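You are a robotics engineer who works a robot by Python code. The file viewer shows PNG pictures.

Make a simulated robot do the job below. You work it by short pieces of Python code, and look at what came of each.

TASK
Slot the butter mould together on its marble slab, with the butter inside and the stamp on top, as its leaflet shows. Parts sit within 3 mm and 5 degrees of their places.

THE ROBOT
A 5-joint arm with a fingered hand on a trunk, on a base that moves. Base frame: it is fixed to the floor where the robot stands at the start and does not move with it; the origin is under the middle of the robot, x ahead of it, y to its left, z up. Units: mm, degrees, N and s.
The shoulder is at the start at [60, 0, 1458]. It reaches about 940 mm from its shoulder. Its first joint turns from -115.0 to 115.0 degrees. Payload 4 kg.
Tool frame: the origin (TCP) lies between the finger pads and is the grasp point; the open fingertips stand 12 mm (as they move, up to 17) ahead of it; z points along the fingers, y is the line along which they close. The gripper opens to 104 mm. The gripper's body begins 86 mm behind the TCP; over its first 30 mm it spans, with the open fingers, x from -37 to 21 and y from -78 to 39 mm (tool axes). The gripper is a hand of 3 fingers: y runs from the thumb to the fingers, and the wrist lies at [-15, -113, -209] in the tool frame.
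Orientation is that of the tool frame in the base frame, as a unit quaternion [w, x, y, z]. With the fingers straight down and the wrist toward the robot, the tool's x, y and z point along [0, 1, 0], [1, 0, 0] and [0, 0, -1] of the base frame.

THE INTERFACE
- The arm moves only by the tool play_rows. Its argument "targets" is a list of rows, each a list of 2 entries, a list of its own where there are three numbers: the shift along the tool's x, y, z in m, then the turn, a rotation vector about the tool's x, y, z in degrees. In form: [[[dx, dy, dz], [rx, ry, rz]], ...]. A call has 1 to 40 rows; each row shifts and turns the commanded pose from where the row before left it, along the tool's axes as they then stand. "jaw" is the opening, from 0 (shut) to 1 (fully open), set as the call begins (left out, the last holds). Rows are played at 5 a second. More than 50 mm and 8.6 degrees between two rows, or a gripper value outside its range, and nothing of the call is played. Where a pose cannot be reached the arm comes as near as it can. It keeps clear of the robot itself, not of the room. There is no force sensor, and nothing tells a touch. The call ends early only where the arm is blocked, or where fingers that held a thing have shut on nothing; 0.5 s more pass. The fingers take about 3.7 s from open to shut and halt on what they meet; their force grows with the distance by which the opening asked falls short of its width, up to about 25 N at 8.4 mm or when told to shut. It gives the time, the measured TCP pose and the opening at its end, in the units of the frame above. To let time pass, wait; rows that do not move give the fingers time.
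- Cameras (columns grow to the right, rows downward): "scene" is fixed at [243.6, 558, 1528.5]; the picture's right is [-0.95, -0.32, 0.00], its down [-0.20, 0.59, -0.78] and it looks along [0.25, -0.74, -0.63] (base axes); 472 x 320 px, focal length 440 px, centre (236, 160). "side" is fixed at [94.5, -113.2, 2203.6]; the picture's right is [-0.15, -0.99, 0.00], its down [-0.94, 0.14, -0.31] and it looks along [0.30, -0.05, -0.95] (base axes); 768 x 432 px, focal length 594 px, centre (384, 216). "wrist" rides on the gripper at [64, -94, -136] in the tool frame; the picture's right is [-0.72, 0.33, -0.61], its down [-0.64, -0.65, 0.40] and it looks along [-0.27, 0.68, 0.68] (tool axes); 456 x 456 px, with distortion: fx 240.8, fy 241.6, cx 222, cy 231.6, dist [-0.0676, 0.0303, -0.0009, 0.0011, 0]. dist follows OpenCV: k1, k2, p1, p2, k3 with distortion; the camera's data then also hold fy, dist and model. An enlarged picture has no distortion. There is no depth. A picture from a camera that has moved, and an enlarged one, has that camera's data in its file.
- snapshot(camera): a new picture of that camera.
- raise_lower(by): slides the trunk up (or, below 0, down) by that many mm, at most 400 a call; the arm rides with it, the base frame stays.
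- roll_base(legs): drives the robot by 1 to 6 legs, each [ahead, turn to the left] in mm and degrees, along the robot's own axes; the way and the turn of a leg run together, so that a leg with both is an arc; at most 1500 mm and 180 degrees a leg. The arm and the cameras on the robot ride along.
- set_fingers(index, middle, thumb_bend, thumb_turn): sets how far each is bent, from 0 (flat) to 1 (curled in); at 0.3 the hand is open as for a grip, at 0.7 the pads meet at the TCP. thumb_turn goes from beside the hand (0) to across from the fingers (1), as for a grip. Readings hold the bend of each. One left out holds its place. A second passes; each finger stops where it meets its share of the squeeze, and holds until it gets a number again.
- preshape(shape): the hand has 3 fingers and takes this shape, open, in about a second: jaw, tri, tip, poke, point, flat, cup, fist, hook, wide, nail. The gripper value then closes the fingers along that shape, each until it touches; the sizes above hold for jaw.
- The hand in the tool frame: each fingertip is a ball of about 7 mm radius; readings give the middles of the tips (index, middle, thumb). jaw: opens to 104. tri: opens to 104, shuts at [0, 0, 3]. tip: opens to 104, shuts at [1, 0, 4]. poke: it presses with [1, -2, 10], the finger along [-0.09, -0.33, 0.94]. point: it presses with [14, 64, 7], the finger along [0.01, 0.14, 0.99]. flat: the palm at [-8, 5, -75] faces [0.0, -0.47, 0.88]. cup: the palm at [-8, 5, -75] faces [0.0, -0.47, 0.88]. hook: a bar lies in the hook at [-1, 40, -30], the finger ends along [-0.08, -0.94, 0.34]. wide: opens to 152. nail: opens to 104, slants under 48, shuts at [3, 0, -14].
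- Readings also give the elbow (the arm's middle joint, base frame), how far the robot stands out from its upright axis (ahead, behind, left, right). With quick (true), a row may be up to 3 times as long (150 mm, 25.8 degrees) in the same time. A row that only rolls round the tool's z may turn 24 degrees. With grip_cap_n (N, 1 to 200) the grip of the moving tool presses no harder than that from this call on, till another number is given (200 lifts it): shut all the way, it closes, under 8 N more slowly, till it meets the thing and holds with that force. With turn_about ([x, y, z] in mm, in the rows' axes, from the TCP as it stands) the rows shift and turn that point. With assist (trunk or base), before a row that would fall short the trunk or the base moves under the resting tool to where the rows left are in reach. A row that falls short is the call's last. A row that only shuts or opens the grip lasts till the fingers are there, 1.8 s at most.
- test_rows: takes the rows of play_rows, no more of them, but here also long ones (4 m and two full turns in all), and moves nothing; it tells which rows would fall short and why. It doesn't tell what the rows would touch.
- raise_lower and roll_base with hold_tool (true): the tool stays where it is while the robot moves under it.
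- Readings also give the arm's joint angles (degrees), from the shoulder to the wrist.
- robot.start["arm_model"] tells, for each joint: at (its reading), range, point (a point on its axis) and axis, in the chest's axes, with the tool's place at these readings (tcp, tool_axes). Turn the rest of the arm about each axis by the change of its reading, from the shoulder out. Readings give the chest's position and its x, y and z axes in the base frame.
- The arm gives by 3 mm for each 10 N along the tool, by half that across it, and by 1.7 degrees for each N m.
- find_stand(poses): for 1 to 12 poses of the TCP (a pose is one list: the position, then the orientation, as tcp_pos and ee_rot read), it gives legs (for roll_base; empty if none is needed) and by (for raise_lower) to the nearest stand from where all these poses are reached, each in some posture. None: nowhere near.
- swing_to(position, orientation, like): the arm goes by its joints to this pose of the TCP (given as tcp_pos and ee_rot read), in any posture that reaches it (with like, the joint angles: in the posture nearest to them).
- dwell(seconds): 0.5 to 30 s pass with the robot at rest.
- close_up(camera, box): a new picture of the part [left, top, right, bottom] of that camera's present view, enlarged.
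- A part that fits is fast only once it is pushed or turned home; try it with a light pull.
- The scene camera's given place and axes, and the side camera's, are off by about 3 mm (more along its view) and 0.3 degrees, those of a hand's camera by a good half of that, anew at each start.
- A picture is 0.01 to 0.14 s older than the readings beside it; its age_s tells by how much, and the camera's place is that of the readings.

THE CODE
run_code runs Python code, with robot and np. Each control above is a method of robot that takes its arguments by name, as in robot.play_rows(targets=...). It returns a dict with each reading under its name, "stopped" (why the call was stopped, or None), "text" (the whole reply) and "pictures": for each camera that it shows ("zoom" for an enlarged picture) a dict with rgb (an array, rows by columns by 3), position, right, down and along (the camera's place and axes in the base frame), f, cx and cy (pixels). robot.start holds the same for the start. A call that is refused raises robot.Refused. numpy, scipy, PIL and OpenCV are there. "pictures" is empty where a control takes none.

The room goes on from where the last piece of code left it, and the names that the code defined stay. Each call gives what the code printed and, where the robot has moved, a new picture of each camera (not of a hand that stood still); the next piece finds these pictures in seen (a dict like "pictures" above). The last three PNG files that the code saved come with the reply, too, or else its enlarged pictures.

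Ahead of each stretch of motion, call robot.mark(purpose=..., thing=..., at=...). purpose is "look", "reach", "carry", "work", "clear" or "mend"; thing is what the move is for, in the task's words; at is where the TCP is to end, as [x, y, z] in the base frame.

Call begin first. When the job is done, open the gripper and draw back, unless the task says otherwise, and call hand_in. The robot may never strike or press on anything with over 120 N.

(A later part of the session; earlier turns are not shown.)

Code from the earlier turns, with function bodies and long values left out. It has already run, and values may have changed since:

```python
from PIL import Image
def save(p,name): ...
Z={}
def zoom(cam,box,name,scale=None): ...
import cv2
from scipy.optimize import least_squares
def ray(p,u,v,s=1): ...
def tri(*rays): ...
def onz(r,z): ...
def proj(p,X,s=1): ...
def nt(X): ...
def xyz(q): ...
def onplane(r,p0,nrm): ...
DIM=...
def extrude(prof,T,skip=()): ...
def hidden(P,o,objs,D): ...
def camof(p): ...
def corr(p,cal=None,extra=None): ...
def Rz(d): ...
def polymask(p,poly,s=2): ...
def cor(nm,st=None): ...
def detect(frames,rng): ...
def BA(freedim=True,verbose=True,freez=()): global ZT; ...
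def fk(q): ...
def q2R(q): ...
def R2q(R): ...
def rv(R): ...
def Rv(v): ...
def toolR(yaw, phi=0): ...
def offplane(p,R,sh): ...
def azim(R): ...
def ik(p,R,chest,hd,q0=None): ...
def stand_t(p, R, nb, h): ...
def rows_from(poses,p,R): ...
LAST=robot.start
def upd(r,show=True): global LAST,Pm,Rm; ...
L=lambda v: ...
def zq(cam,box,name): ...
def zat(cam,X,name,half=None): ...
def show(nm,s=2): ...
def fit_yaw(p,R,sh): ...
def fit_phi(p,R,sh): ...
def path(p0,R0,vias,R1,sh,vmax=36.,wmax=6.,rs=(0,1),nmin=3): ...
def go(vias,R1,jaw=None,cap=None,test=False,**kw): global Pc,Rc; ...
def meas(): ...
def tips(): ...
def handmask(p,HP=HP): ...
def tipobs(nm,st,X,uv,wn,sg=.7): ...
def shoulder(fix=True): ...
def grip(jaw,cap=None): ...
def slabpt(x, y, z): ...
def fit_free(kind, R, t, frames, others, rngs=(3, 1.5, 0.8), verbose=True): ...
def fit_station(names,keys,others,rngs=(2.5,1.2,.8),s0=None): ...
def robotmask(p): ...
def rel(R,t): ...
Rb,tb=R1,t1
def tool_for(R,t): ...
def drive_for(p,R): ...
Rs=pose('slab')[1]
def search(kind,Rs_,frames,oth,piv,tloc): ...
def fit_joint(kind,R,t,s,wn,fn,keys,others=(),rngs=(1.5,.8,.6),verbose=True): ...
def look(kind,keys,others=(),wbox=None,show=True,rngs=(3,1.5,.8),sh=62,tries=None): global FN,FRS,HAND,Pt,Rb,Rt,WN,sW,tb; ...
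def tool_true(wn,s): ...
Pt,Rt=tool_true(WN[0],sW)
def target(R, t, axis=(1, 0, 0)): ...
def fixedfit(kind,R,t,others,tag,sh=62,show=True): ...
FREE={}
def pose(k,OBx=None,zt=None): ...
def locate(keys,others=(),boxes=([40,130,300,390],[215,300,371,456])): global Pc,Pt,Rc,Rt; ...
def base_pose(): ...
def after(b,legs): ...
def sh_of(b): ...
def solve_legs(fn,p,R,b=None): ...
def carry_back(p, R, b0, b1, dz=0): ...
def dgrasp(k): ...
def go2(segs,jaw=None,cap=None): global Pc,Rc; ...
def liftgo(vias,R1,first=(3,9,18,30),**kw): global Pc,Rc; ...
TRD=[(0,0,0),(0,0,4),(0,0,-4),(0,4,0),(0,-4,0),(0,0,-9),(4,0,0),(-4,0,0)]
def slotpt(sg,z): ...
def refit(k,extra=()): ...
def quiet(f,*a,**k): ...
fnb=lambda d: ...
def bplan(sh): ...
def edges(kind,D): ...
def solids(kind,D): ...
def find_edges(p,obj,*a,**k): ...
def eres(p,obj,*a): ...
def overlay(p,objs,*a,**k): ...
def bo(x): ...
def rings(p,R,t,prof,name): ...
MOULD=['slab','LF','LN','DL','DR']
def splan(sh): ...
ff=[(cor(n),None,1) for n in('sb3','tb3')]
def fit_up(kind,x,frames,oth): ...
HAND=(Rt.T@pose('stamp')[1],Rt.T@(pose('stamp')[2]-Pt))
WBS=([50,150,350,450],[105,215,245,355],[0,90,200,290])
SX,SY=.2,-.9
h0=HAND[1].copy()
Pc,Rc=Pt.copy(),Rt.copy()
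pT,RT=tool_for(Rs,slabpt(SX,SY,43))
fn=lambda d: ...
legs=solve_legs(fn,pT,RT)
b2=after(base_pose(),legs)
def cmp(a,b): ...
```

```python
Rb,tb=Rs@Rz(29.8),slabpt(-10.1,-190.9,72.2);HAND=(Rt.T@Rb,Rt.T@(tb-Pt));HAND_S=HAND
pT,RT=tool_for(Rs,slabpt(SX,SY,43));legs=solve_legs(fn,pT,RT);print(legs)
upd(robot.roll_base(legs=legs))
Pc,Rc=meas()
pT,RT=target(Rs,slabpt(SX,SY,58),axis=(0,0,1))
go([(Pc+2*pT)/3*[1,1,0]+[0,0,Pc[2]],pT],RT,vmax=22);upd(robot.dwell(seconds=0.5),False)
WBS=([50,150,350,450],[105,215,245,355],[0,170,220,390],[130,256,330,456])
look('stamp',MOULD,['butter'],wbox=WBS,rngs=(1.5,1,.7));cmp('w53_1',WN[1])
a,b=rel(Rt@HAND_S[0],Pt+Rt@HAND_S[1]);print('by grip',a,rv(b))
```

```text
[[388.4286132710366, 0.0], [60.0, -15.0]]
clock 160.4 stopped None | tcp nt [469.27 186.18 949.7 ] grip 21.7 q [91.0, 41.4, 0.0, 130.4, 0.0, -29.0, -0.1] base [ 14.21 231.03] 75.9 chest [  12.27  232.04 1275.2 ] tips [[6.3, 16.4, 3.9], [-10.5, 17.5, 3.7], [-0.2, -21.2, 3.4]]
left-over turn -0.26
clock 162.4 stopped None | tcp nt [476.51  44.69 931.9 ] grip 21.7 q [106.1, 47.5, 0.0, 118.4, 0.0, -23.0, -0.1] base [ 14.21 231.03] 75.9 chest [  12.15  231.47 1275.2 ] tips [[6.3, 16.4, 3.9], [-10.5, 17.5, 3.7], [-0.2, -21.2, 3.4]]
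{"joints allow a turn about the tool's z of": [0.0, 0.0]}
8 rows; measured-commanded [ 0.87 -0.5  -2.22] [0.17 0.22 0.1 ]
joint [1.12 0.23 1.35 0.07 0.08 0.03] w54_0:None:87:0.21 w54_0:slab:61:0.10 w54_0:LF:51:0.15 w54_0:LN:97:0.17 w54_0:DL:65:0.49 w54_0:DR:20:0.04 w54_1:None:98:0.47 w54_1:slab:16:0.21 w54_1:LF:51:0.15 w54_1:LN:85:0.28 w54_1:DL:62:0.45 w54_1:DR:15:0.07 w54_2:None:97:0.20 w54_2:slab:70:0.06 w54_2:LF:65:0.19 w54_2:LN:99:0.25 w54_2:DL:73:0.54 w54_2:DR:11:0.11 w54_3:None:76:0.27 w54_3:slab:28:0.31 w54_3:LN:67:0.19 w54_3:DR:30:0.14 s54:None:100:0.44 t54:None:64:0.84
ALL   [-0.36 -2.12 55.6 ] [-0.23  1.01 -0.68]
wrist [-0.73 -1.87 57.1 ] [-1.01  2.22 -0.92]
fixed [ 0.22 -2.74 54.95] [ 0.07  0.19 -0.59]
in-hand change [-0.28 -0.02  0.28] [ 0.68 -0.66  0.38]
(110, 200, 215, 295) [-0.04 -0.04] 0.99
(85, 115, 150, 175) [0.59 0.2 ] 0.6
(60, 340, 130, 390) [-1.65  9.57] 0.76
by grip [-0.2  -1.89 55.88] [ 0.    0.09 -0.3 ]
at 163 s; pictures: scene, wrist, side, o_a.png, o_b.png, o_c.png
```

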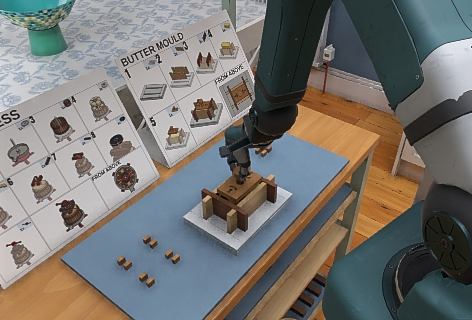

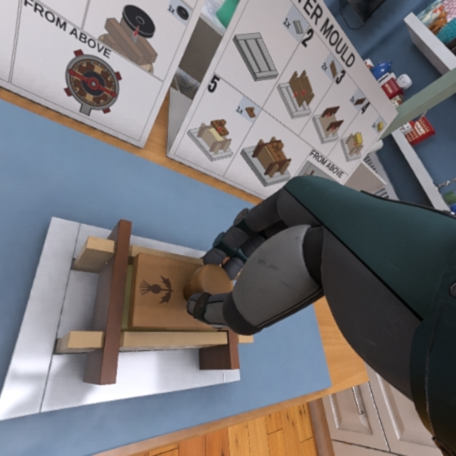

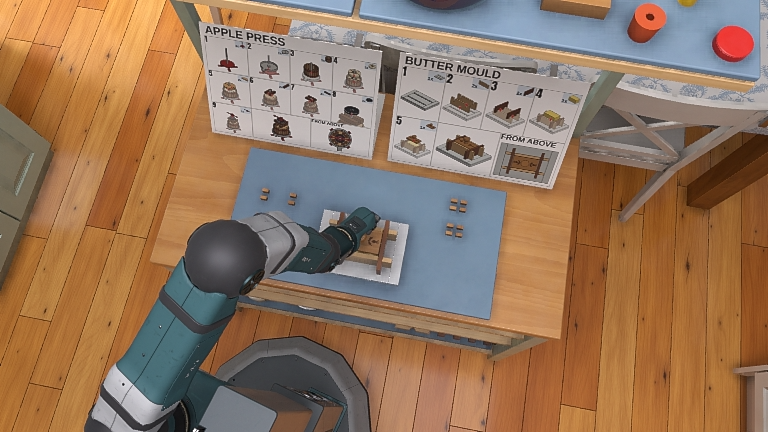

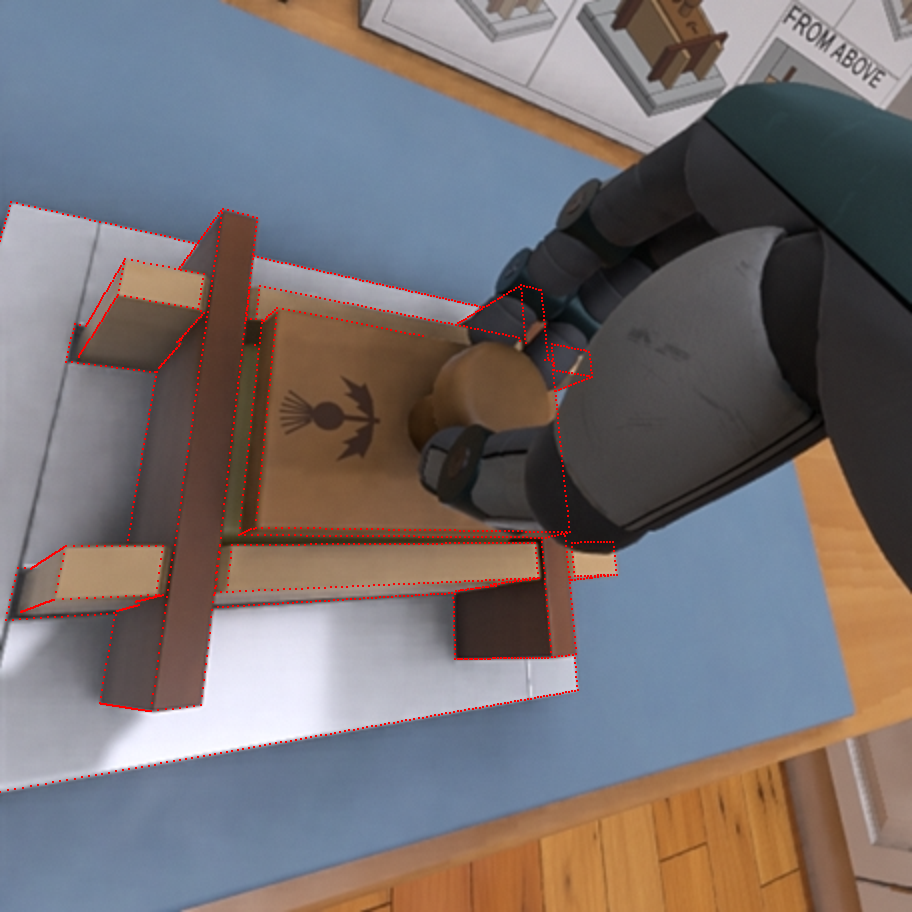

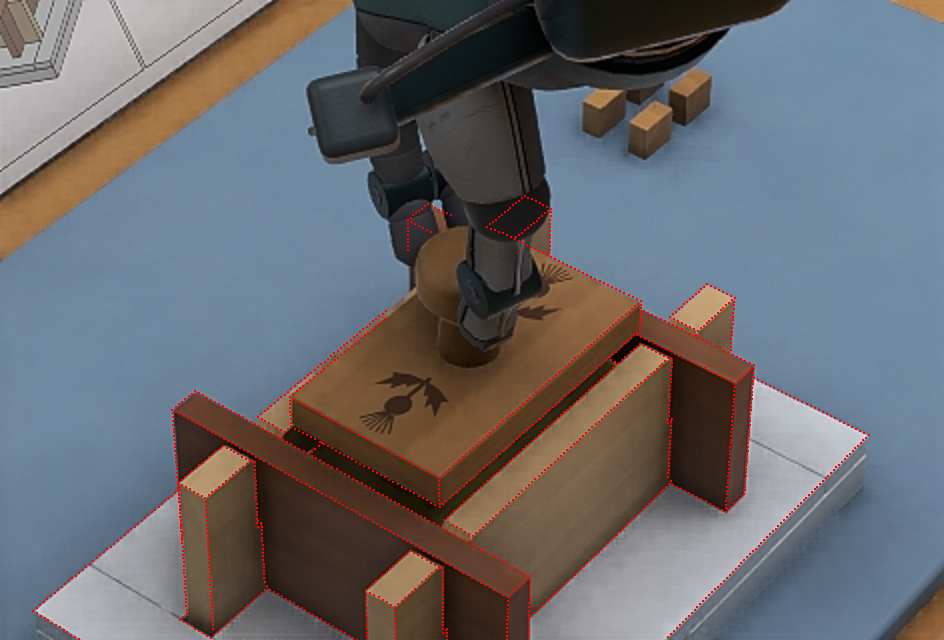

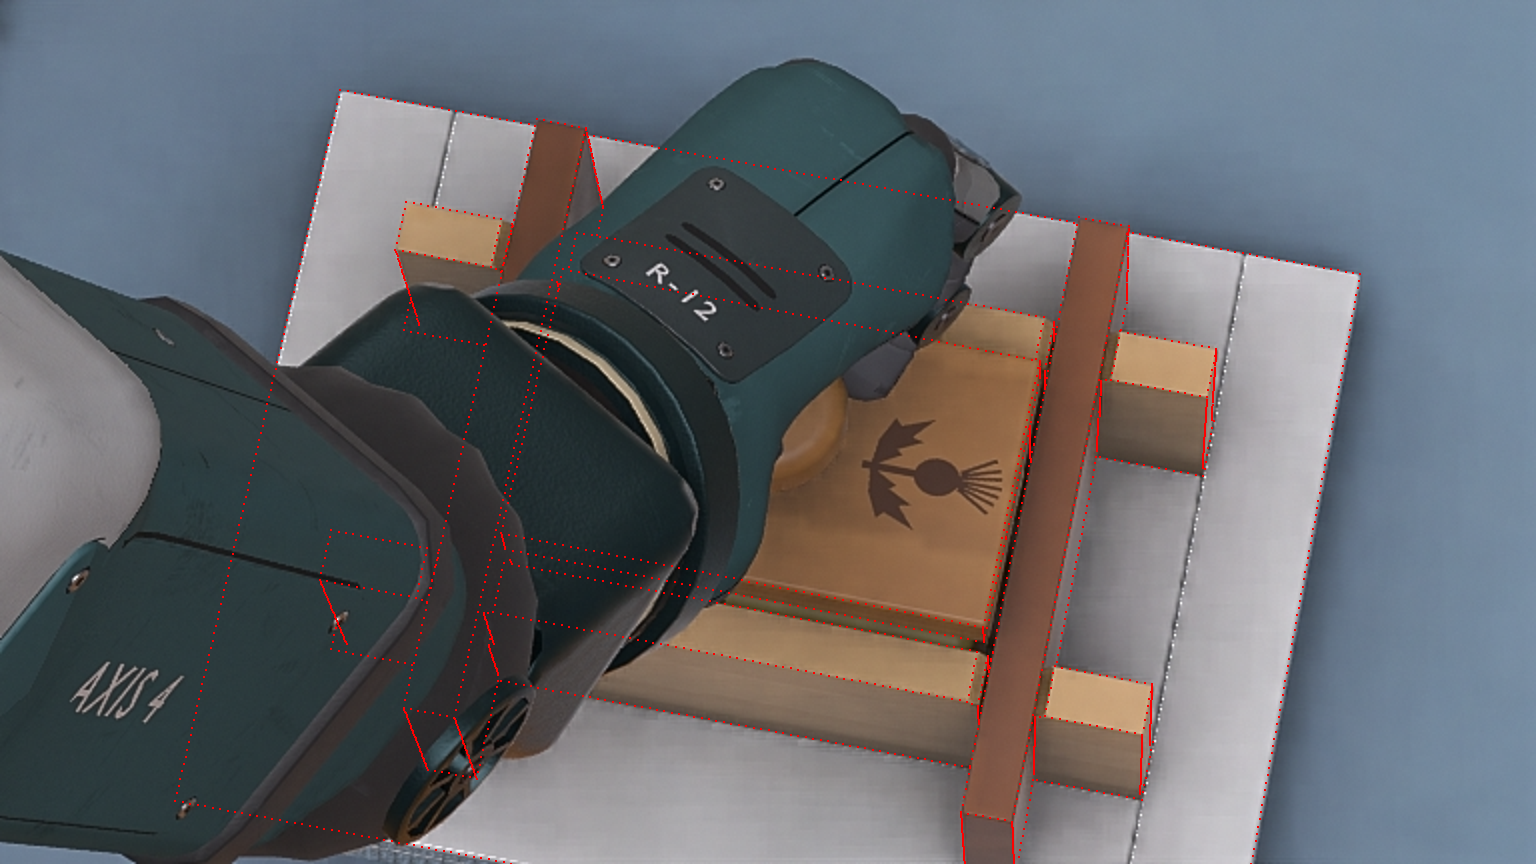

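```python
HAND=HAND_S;Pc,Rc=Pt.copy(),Rt.copy()
dl=Rs@np.array([.5,1.3,0]);pe=Pc+dl+[0,0,-13.2]
go([Pc+dl+[0,0,-.5],Pc+dl+[0,0,-3],pe],fit_yaw(pe,Rc,shoulder())[0],vmax=2.4,rs=(0,.2))
look('stamp',MOULD,['butter'],wbox=WBS,rngs=(1.5,1,.7),show=False);cmp('w53_1',WN[1])
a,b=rel(Rt@HAND_S[0],Pt+Rt@HAND_S[1]);print('by grip',a,rv(b))
show(FN[0]);show(FN[1])
```

```text
clock 164.8 stopped None | tcp nt [476.4   45.61 921.8 ] grip 21.7 q [106.0, 49.4, 0.0, 117.7, 0.0, -24.3, 0.0] base [ 14.25 230.93] 75.9 chest [  11.9   231.59 1275.3 ] tips [[6.3, 16.4, 3.9], [-10.5, 17.5, 3.7], [-0.2, -21.2, 3.4]]
{"joints allow a turn about the tool's z of": [0.0, 0.0]}
8 rows; measured-commanded [0.59 0.11 3.01] [ 0.06 -0.1  -0.01]
joint [-0.27  0.95  0.36  0.07  0.06  0.11] w55_0:None:53:0.24 w55_0:slab:63:0.09 w55_0:LF:65:0.18 w55_0:LN:96:0.19 w55_0:DL:67:0.32 w55_0:DR:23:0.12 w55_1:None:56:0.32 w55_1:slab:17:0.25 w55_1:LF:72:0.31 w55_1:LN:86:0.48 w55_1:DL:60:0.30 w55_1:DR:11:0.06 w55_2:None:51:0.19 w55_2:slab:70:0.07 w55_2:LF:81:0.23 w55_2:LN:94:0.24 w55_2:DL:75:0.29 w55_2:DR:7:0.23 w55_3:None:42:0.18 w55_3:slab:29:0.21 w55_3:LF:5:0.38 w55_3:LN:71:0.16 w55_3:DL:8:0.03 w55_3:DR:31:0.20 s55:None:64:0.13 t55:None:55:0.13
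ALL   [ 0.04 -0.39 45.07] [-0.39 -0.42 -0.32]
wrist [-2.08 -0.05 52.62] [-5.66  3.67 -1.22]
fixed [-0.   -0.5  44.95] [-0.32 -0.25 -0.33]
in-hand change [-0.02 -0.02 -0.48] [-0.55 -0.13  0.08]
(110, 200, 215, 295) [0.54 0.28] 0.99
(85, 115, 150, 175) [-1.44 -0.05] 0.7
(60, 340, 130, 390) [1.53 3.99] 0.63
by grip [ 0.06 -0.38 44.59] [-0.   -0.   -0.23]
at 165 s; pictures: scene, wrist, side, s55.png, t55.png
```

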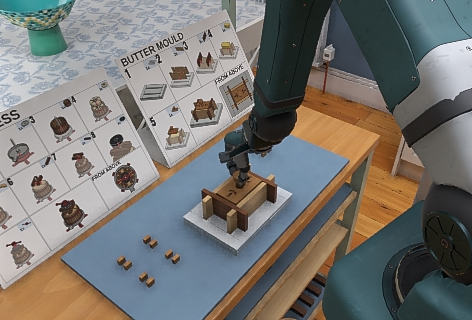

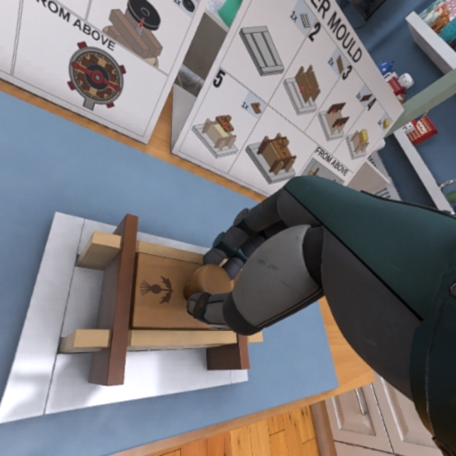

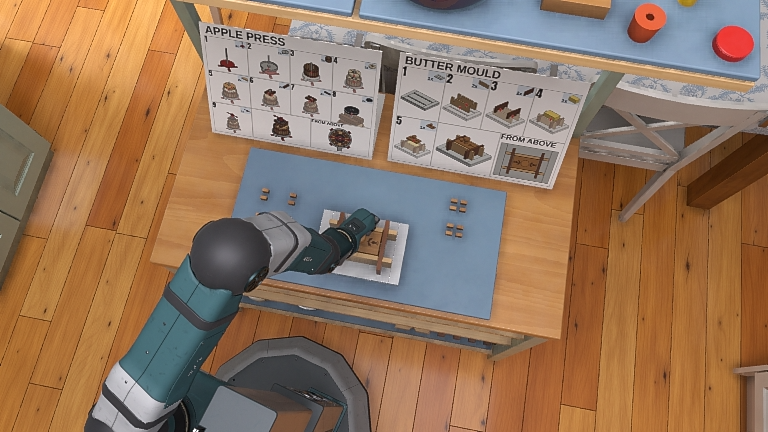

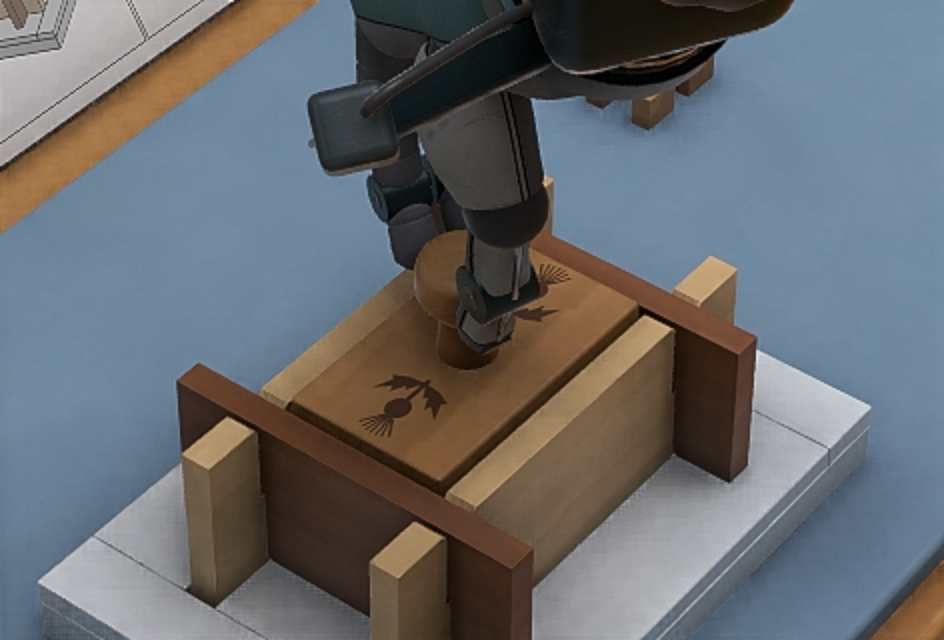

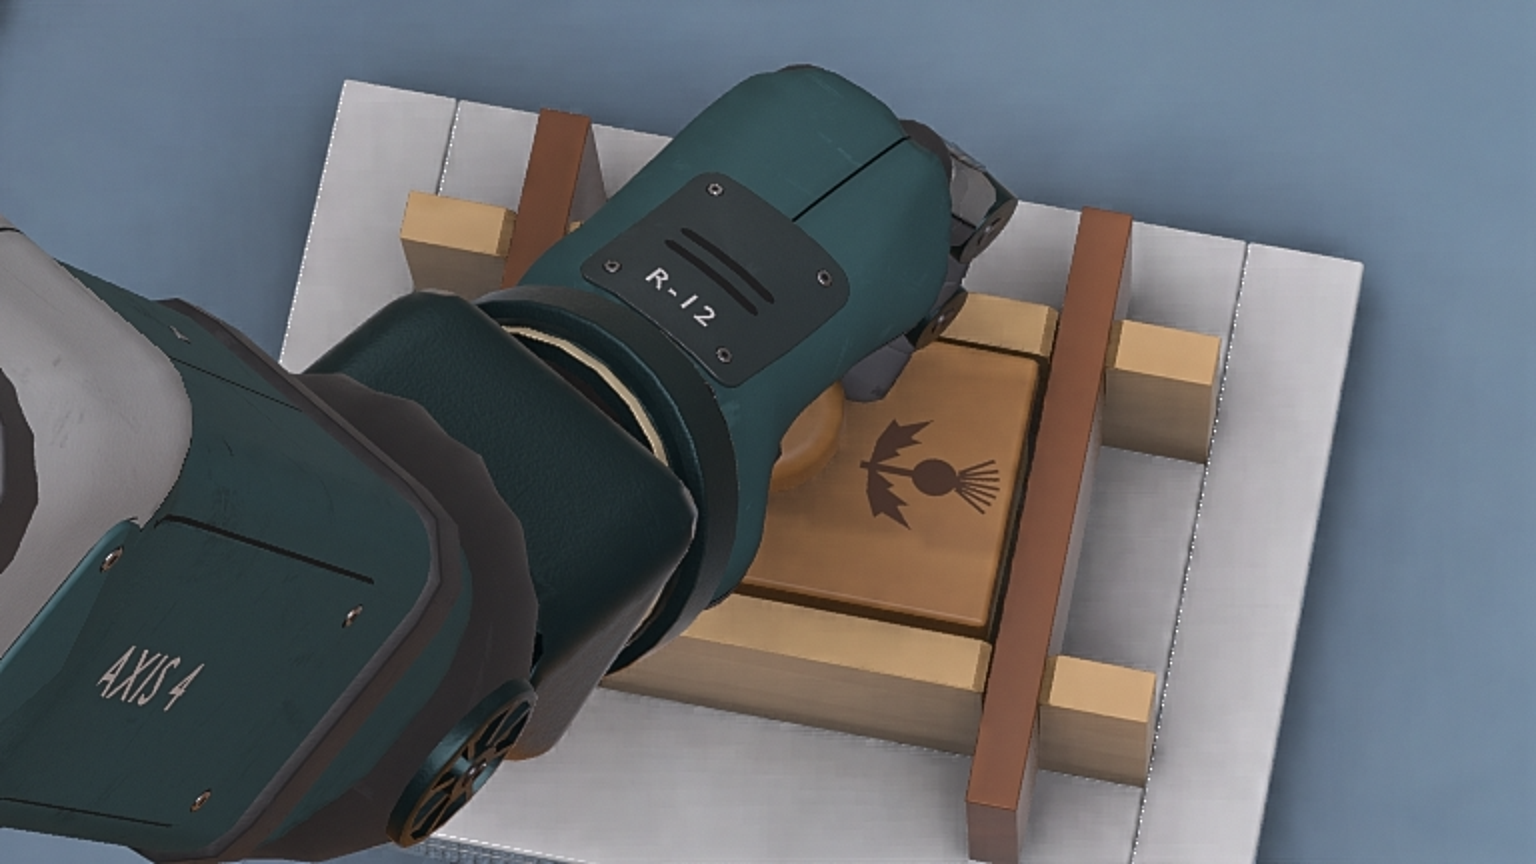

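```python
Pc,Rc=Pt+[0,0,-2.],Rt.copy();pe=xyz([400,250,1060])
robot.mark(purpose='clear',thing='stamp',at=L(pe))
grip(0.48)
go([Pc+[0,0,50],Pc+[0,0,125],pe],fit_yaw(pe,Rc,shoulder())[0],jaw=1.0,vmax=28)
FREE['stamp']=('stamp',Rb,tb)
FREE['stamp']=fixedfit('stamp',Rb,tb,MOULD,'stamp',show=False)
for k,kind in(('DR','dark'),('DL','dark'),('LN','long'),('LF','long')):
    FREE[k]=fixedfit(kind,*FREE[k][1:],[j for j in MOULD+['stamp'] if j!=k],k,show=False)
fixedfit('slab',*pose('slab')[1:],['LF','LN','DL','DR','stamp'],'slab',sh=80,show=False)
zat('scene',slabpt(0,0,35),'fs',75);zat('side',slabpt(0,0,35),'ft');show('fs');show('ft')
```

```text
clock 166.0 stopped None | tcp nt [476.23  46.4  920.8 ] grip 49.7 q [106.0, 49.5, 0.0, 117.7, 0.0, -24.3, 0.0] base [ 14.25 230.93] 75.9 chest [  12.06  231.44 1275.2 ] tips [[6.4, 31.6, 3.4], [-10.8, 32.2, 3.3], [-0.4, -33.6, 2.9]]
{"joints allow a turn about the tool's z of": [0.0, 0.0]}
13 would fall short: row 12, 13 (row 12: joint 3 at its end (1 is at the shoulder); short by 7.0 mm and 1.0 degrees; the last pose is in reach with the trunk moved by -100.0 mm; with assist the robot looks for a place from which the rows are in reach)
fingertips at the last pose, as now bent (base frame): [[491.0, 95.0, 1059.0], [483.0, 80.0, 1059.0], [430.0, 121.0, 1060.0]]
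[[ 475.51   45.72  931.08]
 [ 475.51   45.72  954.47]
 [ 475.51   45.72  981.98]
 [ 475.36   46.11 1009.45]
 [ 468.43   64.85 1027.17]
 [ 459.44   89.17 1036.29]
 [ 450.16  114.3  1042.54]
 [ 440.77  139.7  1047.32]
 [ 431.32  165.26 1051.17]
 [ 421.85  190.88 1054.36]
 [ 412.36  216.56 1057.06]
 [ 404.28  238.41 1059.04]
 [ 400.    250.   1060.  ]]
Traceback (most recent call last):
  File "code69", line 5, in <module>
    go([Pc+[0,0,50],Pc+[0,0,125],pe],fit_yaw(pe,Rc,shoulder())[0],jaw=1.0,vmax=28)
    ~~^^^^^^^^^^^^^^^^^^^^^^^^^^^^^^^^^^^^^^^^^^^^^^^^^^^^^^^^^^^^^^^^^^^^^^^^^^^^
  File "code13", line 43, in go
    if not test: raise RuntimeError('not in reach')
                 ^^^^^^^^^^^^^^^^^^^^^^^^^^^^^^^^^^
RuntimeError: not in reach
at 166 s; pictures: scene, wrist, side
```

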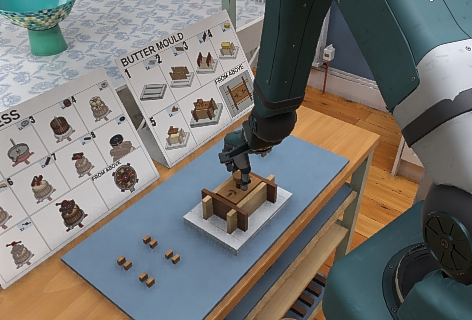

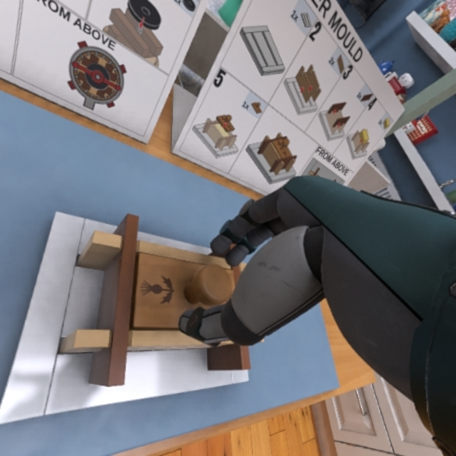

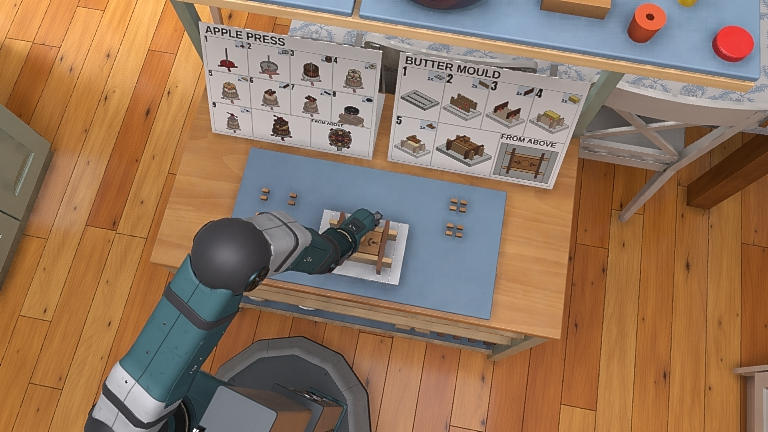

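```python
pe=xyz([495,215,1035])
robot.mark(purpose='clear',thing='stamp',at=L(pe))
go([Pc+[0,0,45],Pc+[0,0,105],pe],fit_yaw(pe,Rc,shoulder())[0],jaw=1.0,vmax=26)
FREE['stamp']=('stamp',Rb,tb)
FREE['stamp']=fixedfit('stamp',Rb,tb,MOULD,'stamp',show=False)
for k,kind in(('DR','dark'),('DL','dark'),('LN','long'),('LF','long')):
    FREE[k]=fixedfit(kind,*FREE[k][1:],[j for j in MOULD+['stamp'] if j!=k],k,show=False)
fixedfit('slab',*pose('slab')[1:],['LF','LN','DL','DR','stamp'],'slab',sh=80,show=False)
zat('scene',slabpt(0,0,35),'fs',75);zat('side',slabpt(0,0,35),'ft');show('fs');show('ft')
```

```text
clock 169.0 stopped None | tcp nt [ 494.53  215.21 1036.  ] grip 98.2 q [86.7, 27.4, 0.0, 129.9, 0.0, -14.6, -0.1] base [ 14.25 230.93] 75.9 chest [  12.06  231.44 1275.2 ] tips [[5.5, 56.4, 3.5], [-10.3, 59.3, 3.6], [0.2, -58.8, 1.8]]
{"joints allow a turn about the tool's z of": [0.0, 0.0]}
12 rows; measured-commanded [-0.47  0.21  1.  ] [-0.06  0.09  0.24]
fit [(69, 0.08), (149, 0.13)]
stamp [ 0.04 -0.73 44.92] [-0.21 -0.43 -0.26]
fit [(72, 0.09), (79, 0.24)]
DR [  0.2  -54.88   0.68] [ 0.01 -0.15 90.02]
fit [(90, 0.07), (52, 0.15)]
DL [ 0.07 52.38  0.95] [-0.03  0.11 89.87]
fit [(100, 0.08), (116, 0.15)]
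LN [-32.74  -1.16  -7.32] [-0.01 -0.58 -0.22]
fit [(62, 0.06), (119, 0.17)]
LF [34.34 -1.2  -7.23] [ 0.06 -0.48 -0.  ]
fit [(53, 0.05), (97, 0.09)]
slab [ -0.05  -0.04 -21.11] [ 0.12 -0.01  0.03]
at 172 s; pictures: scene, wrist, side, fs.png, ft.png
```

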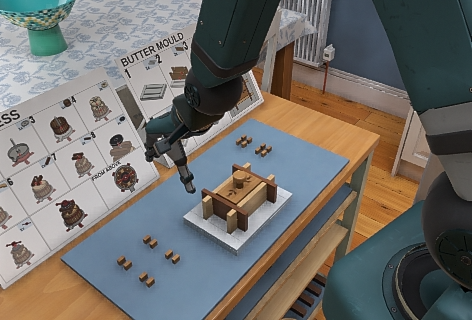

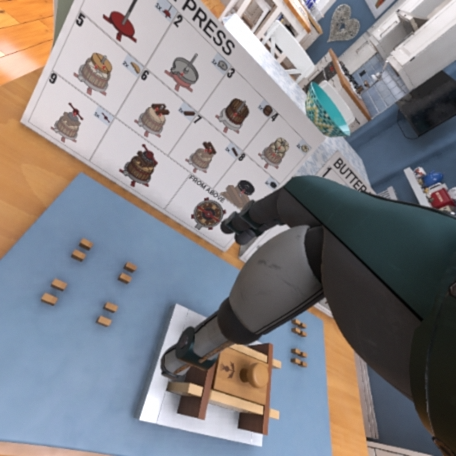

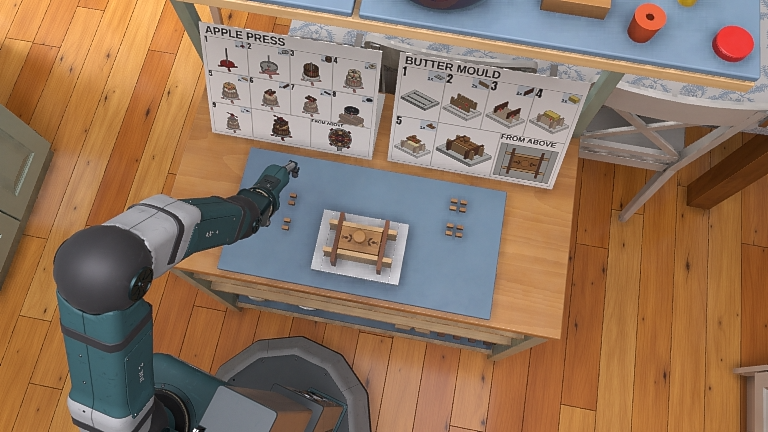

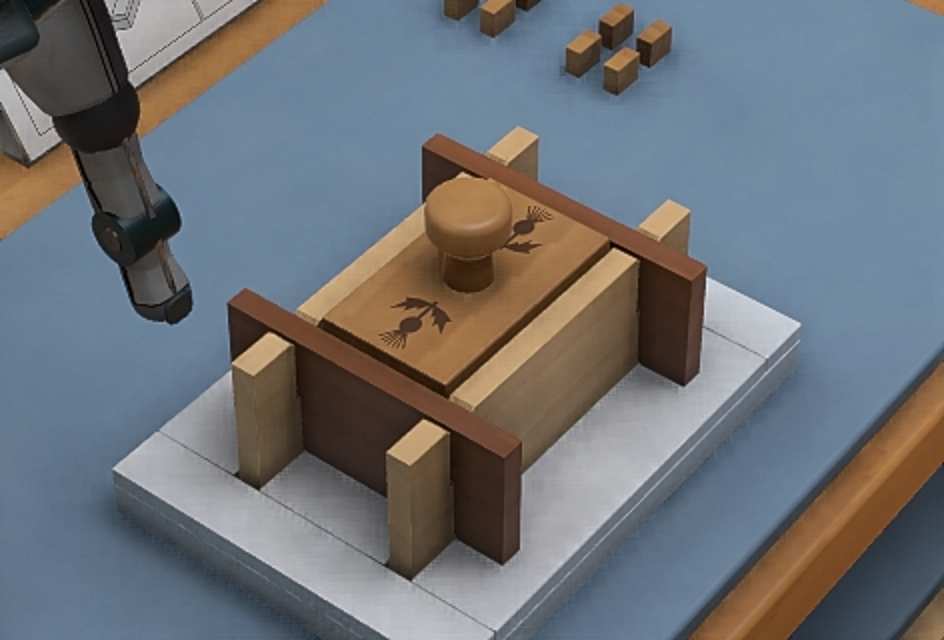

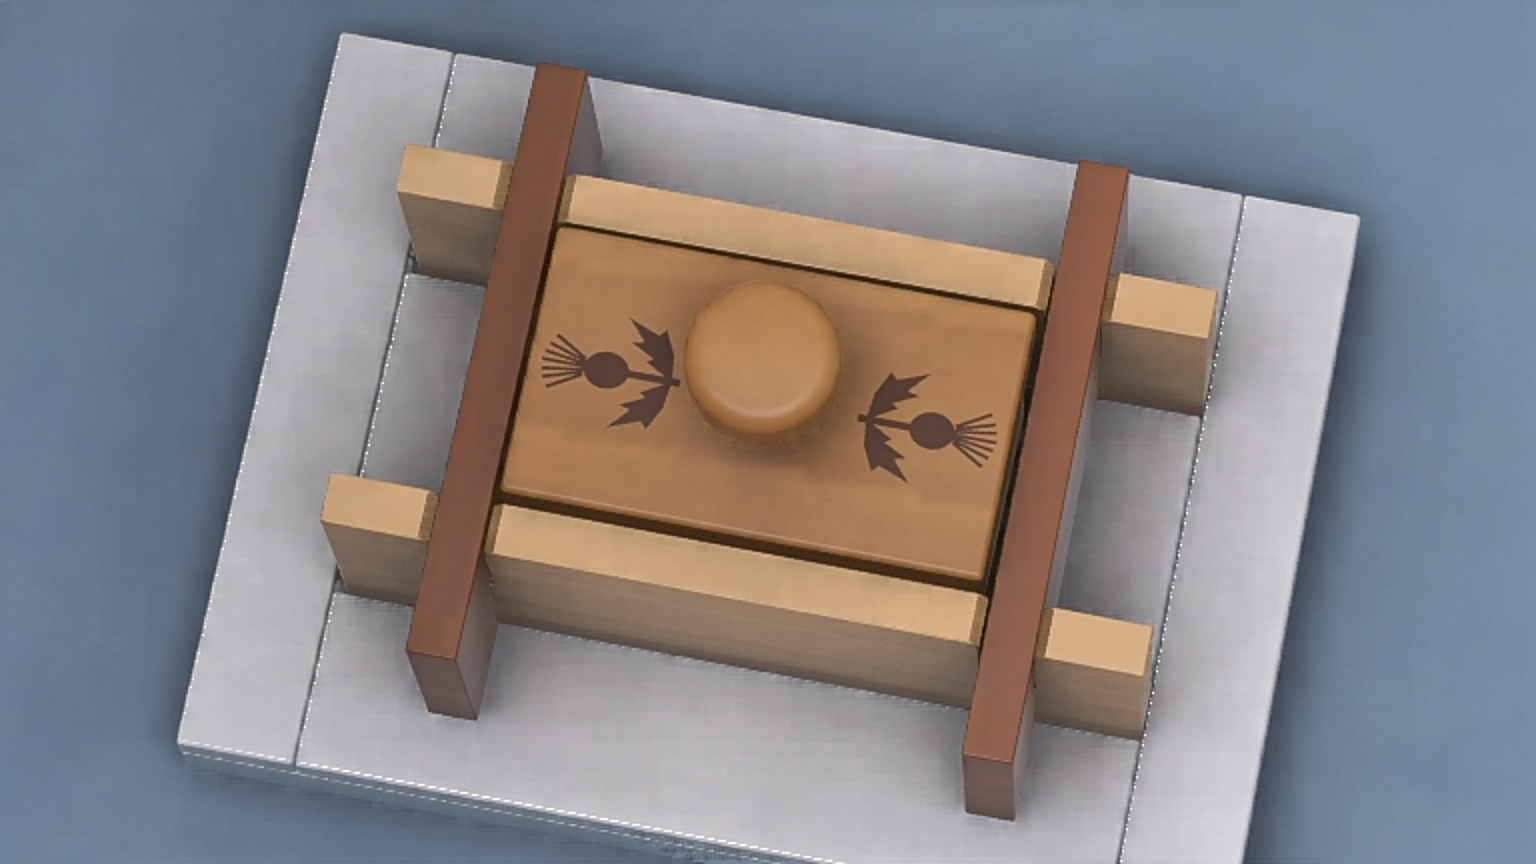

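Request:
hand_in()

```text
Handed in.
```

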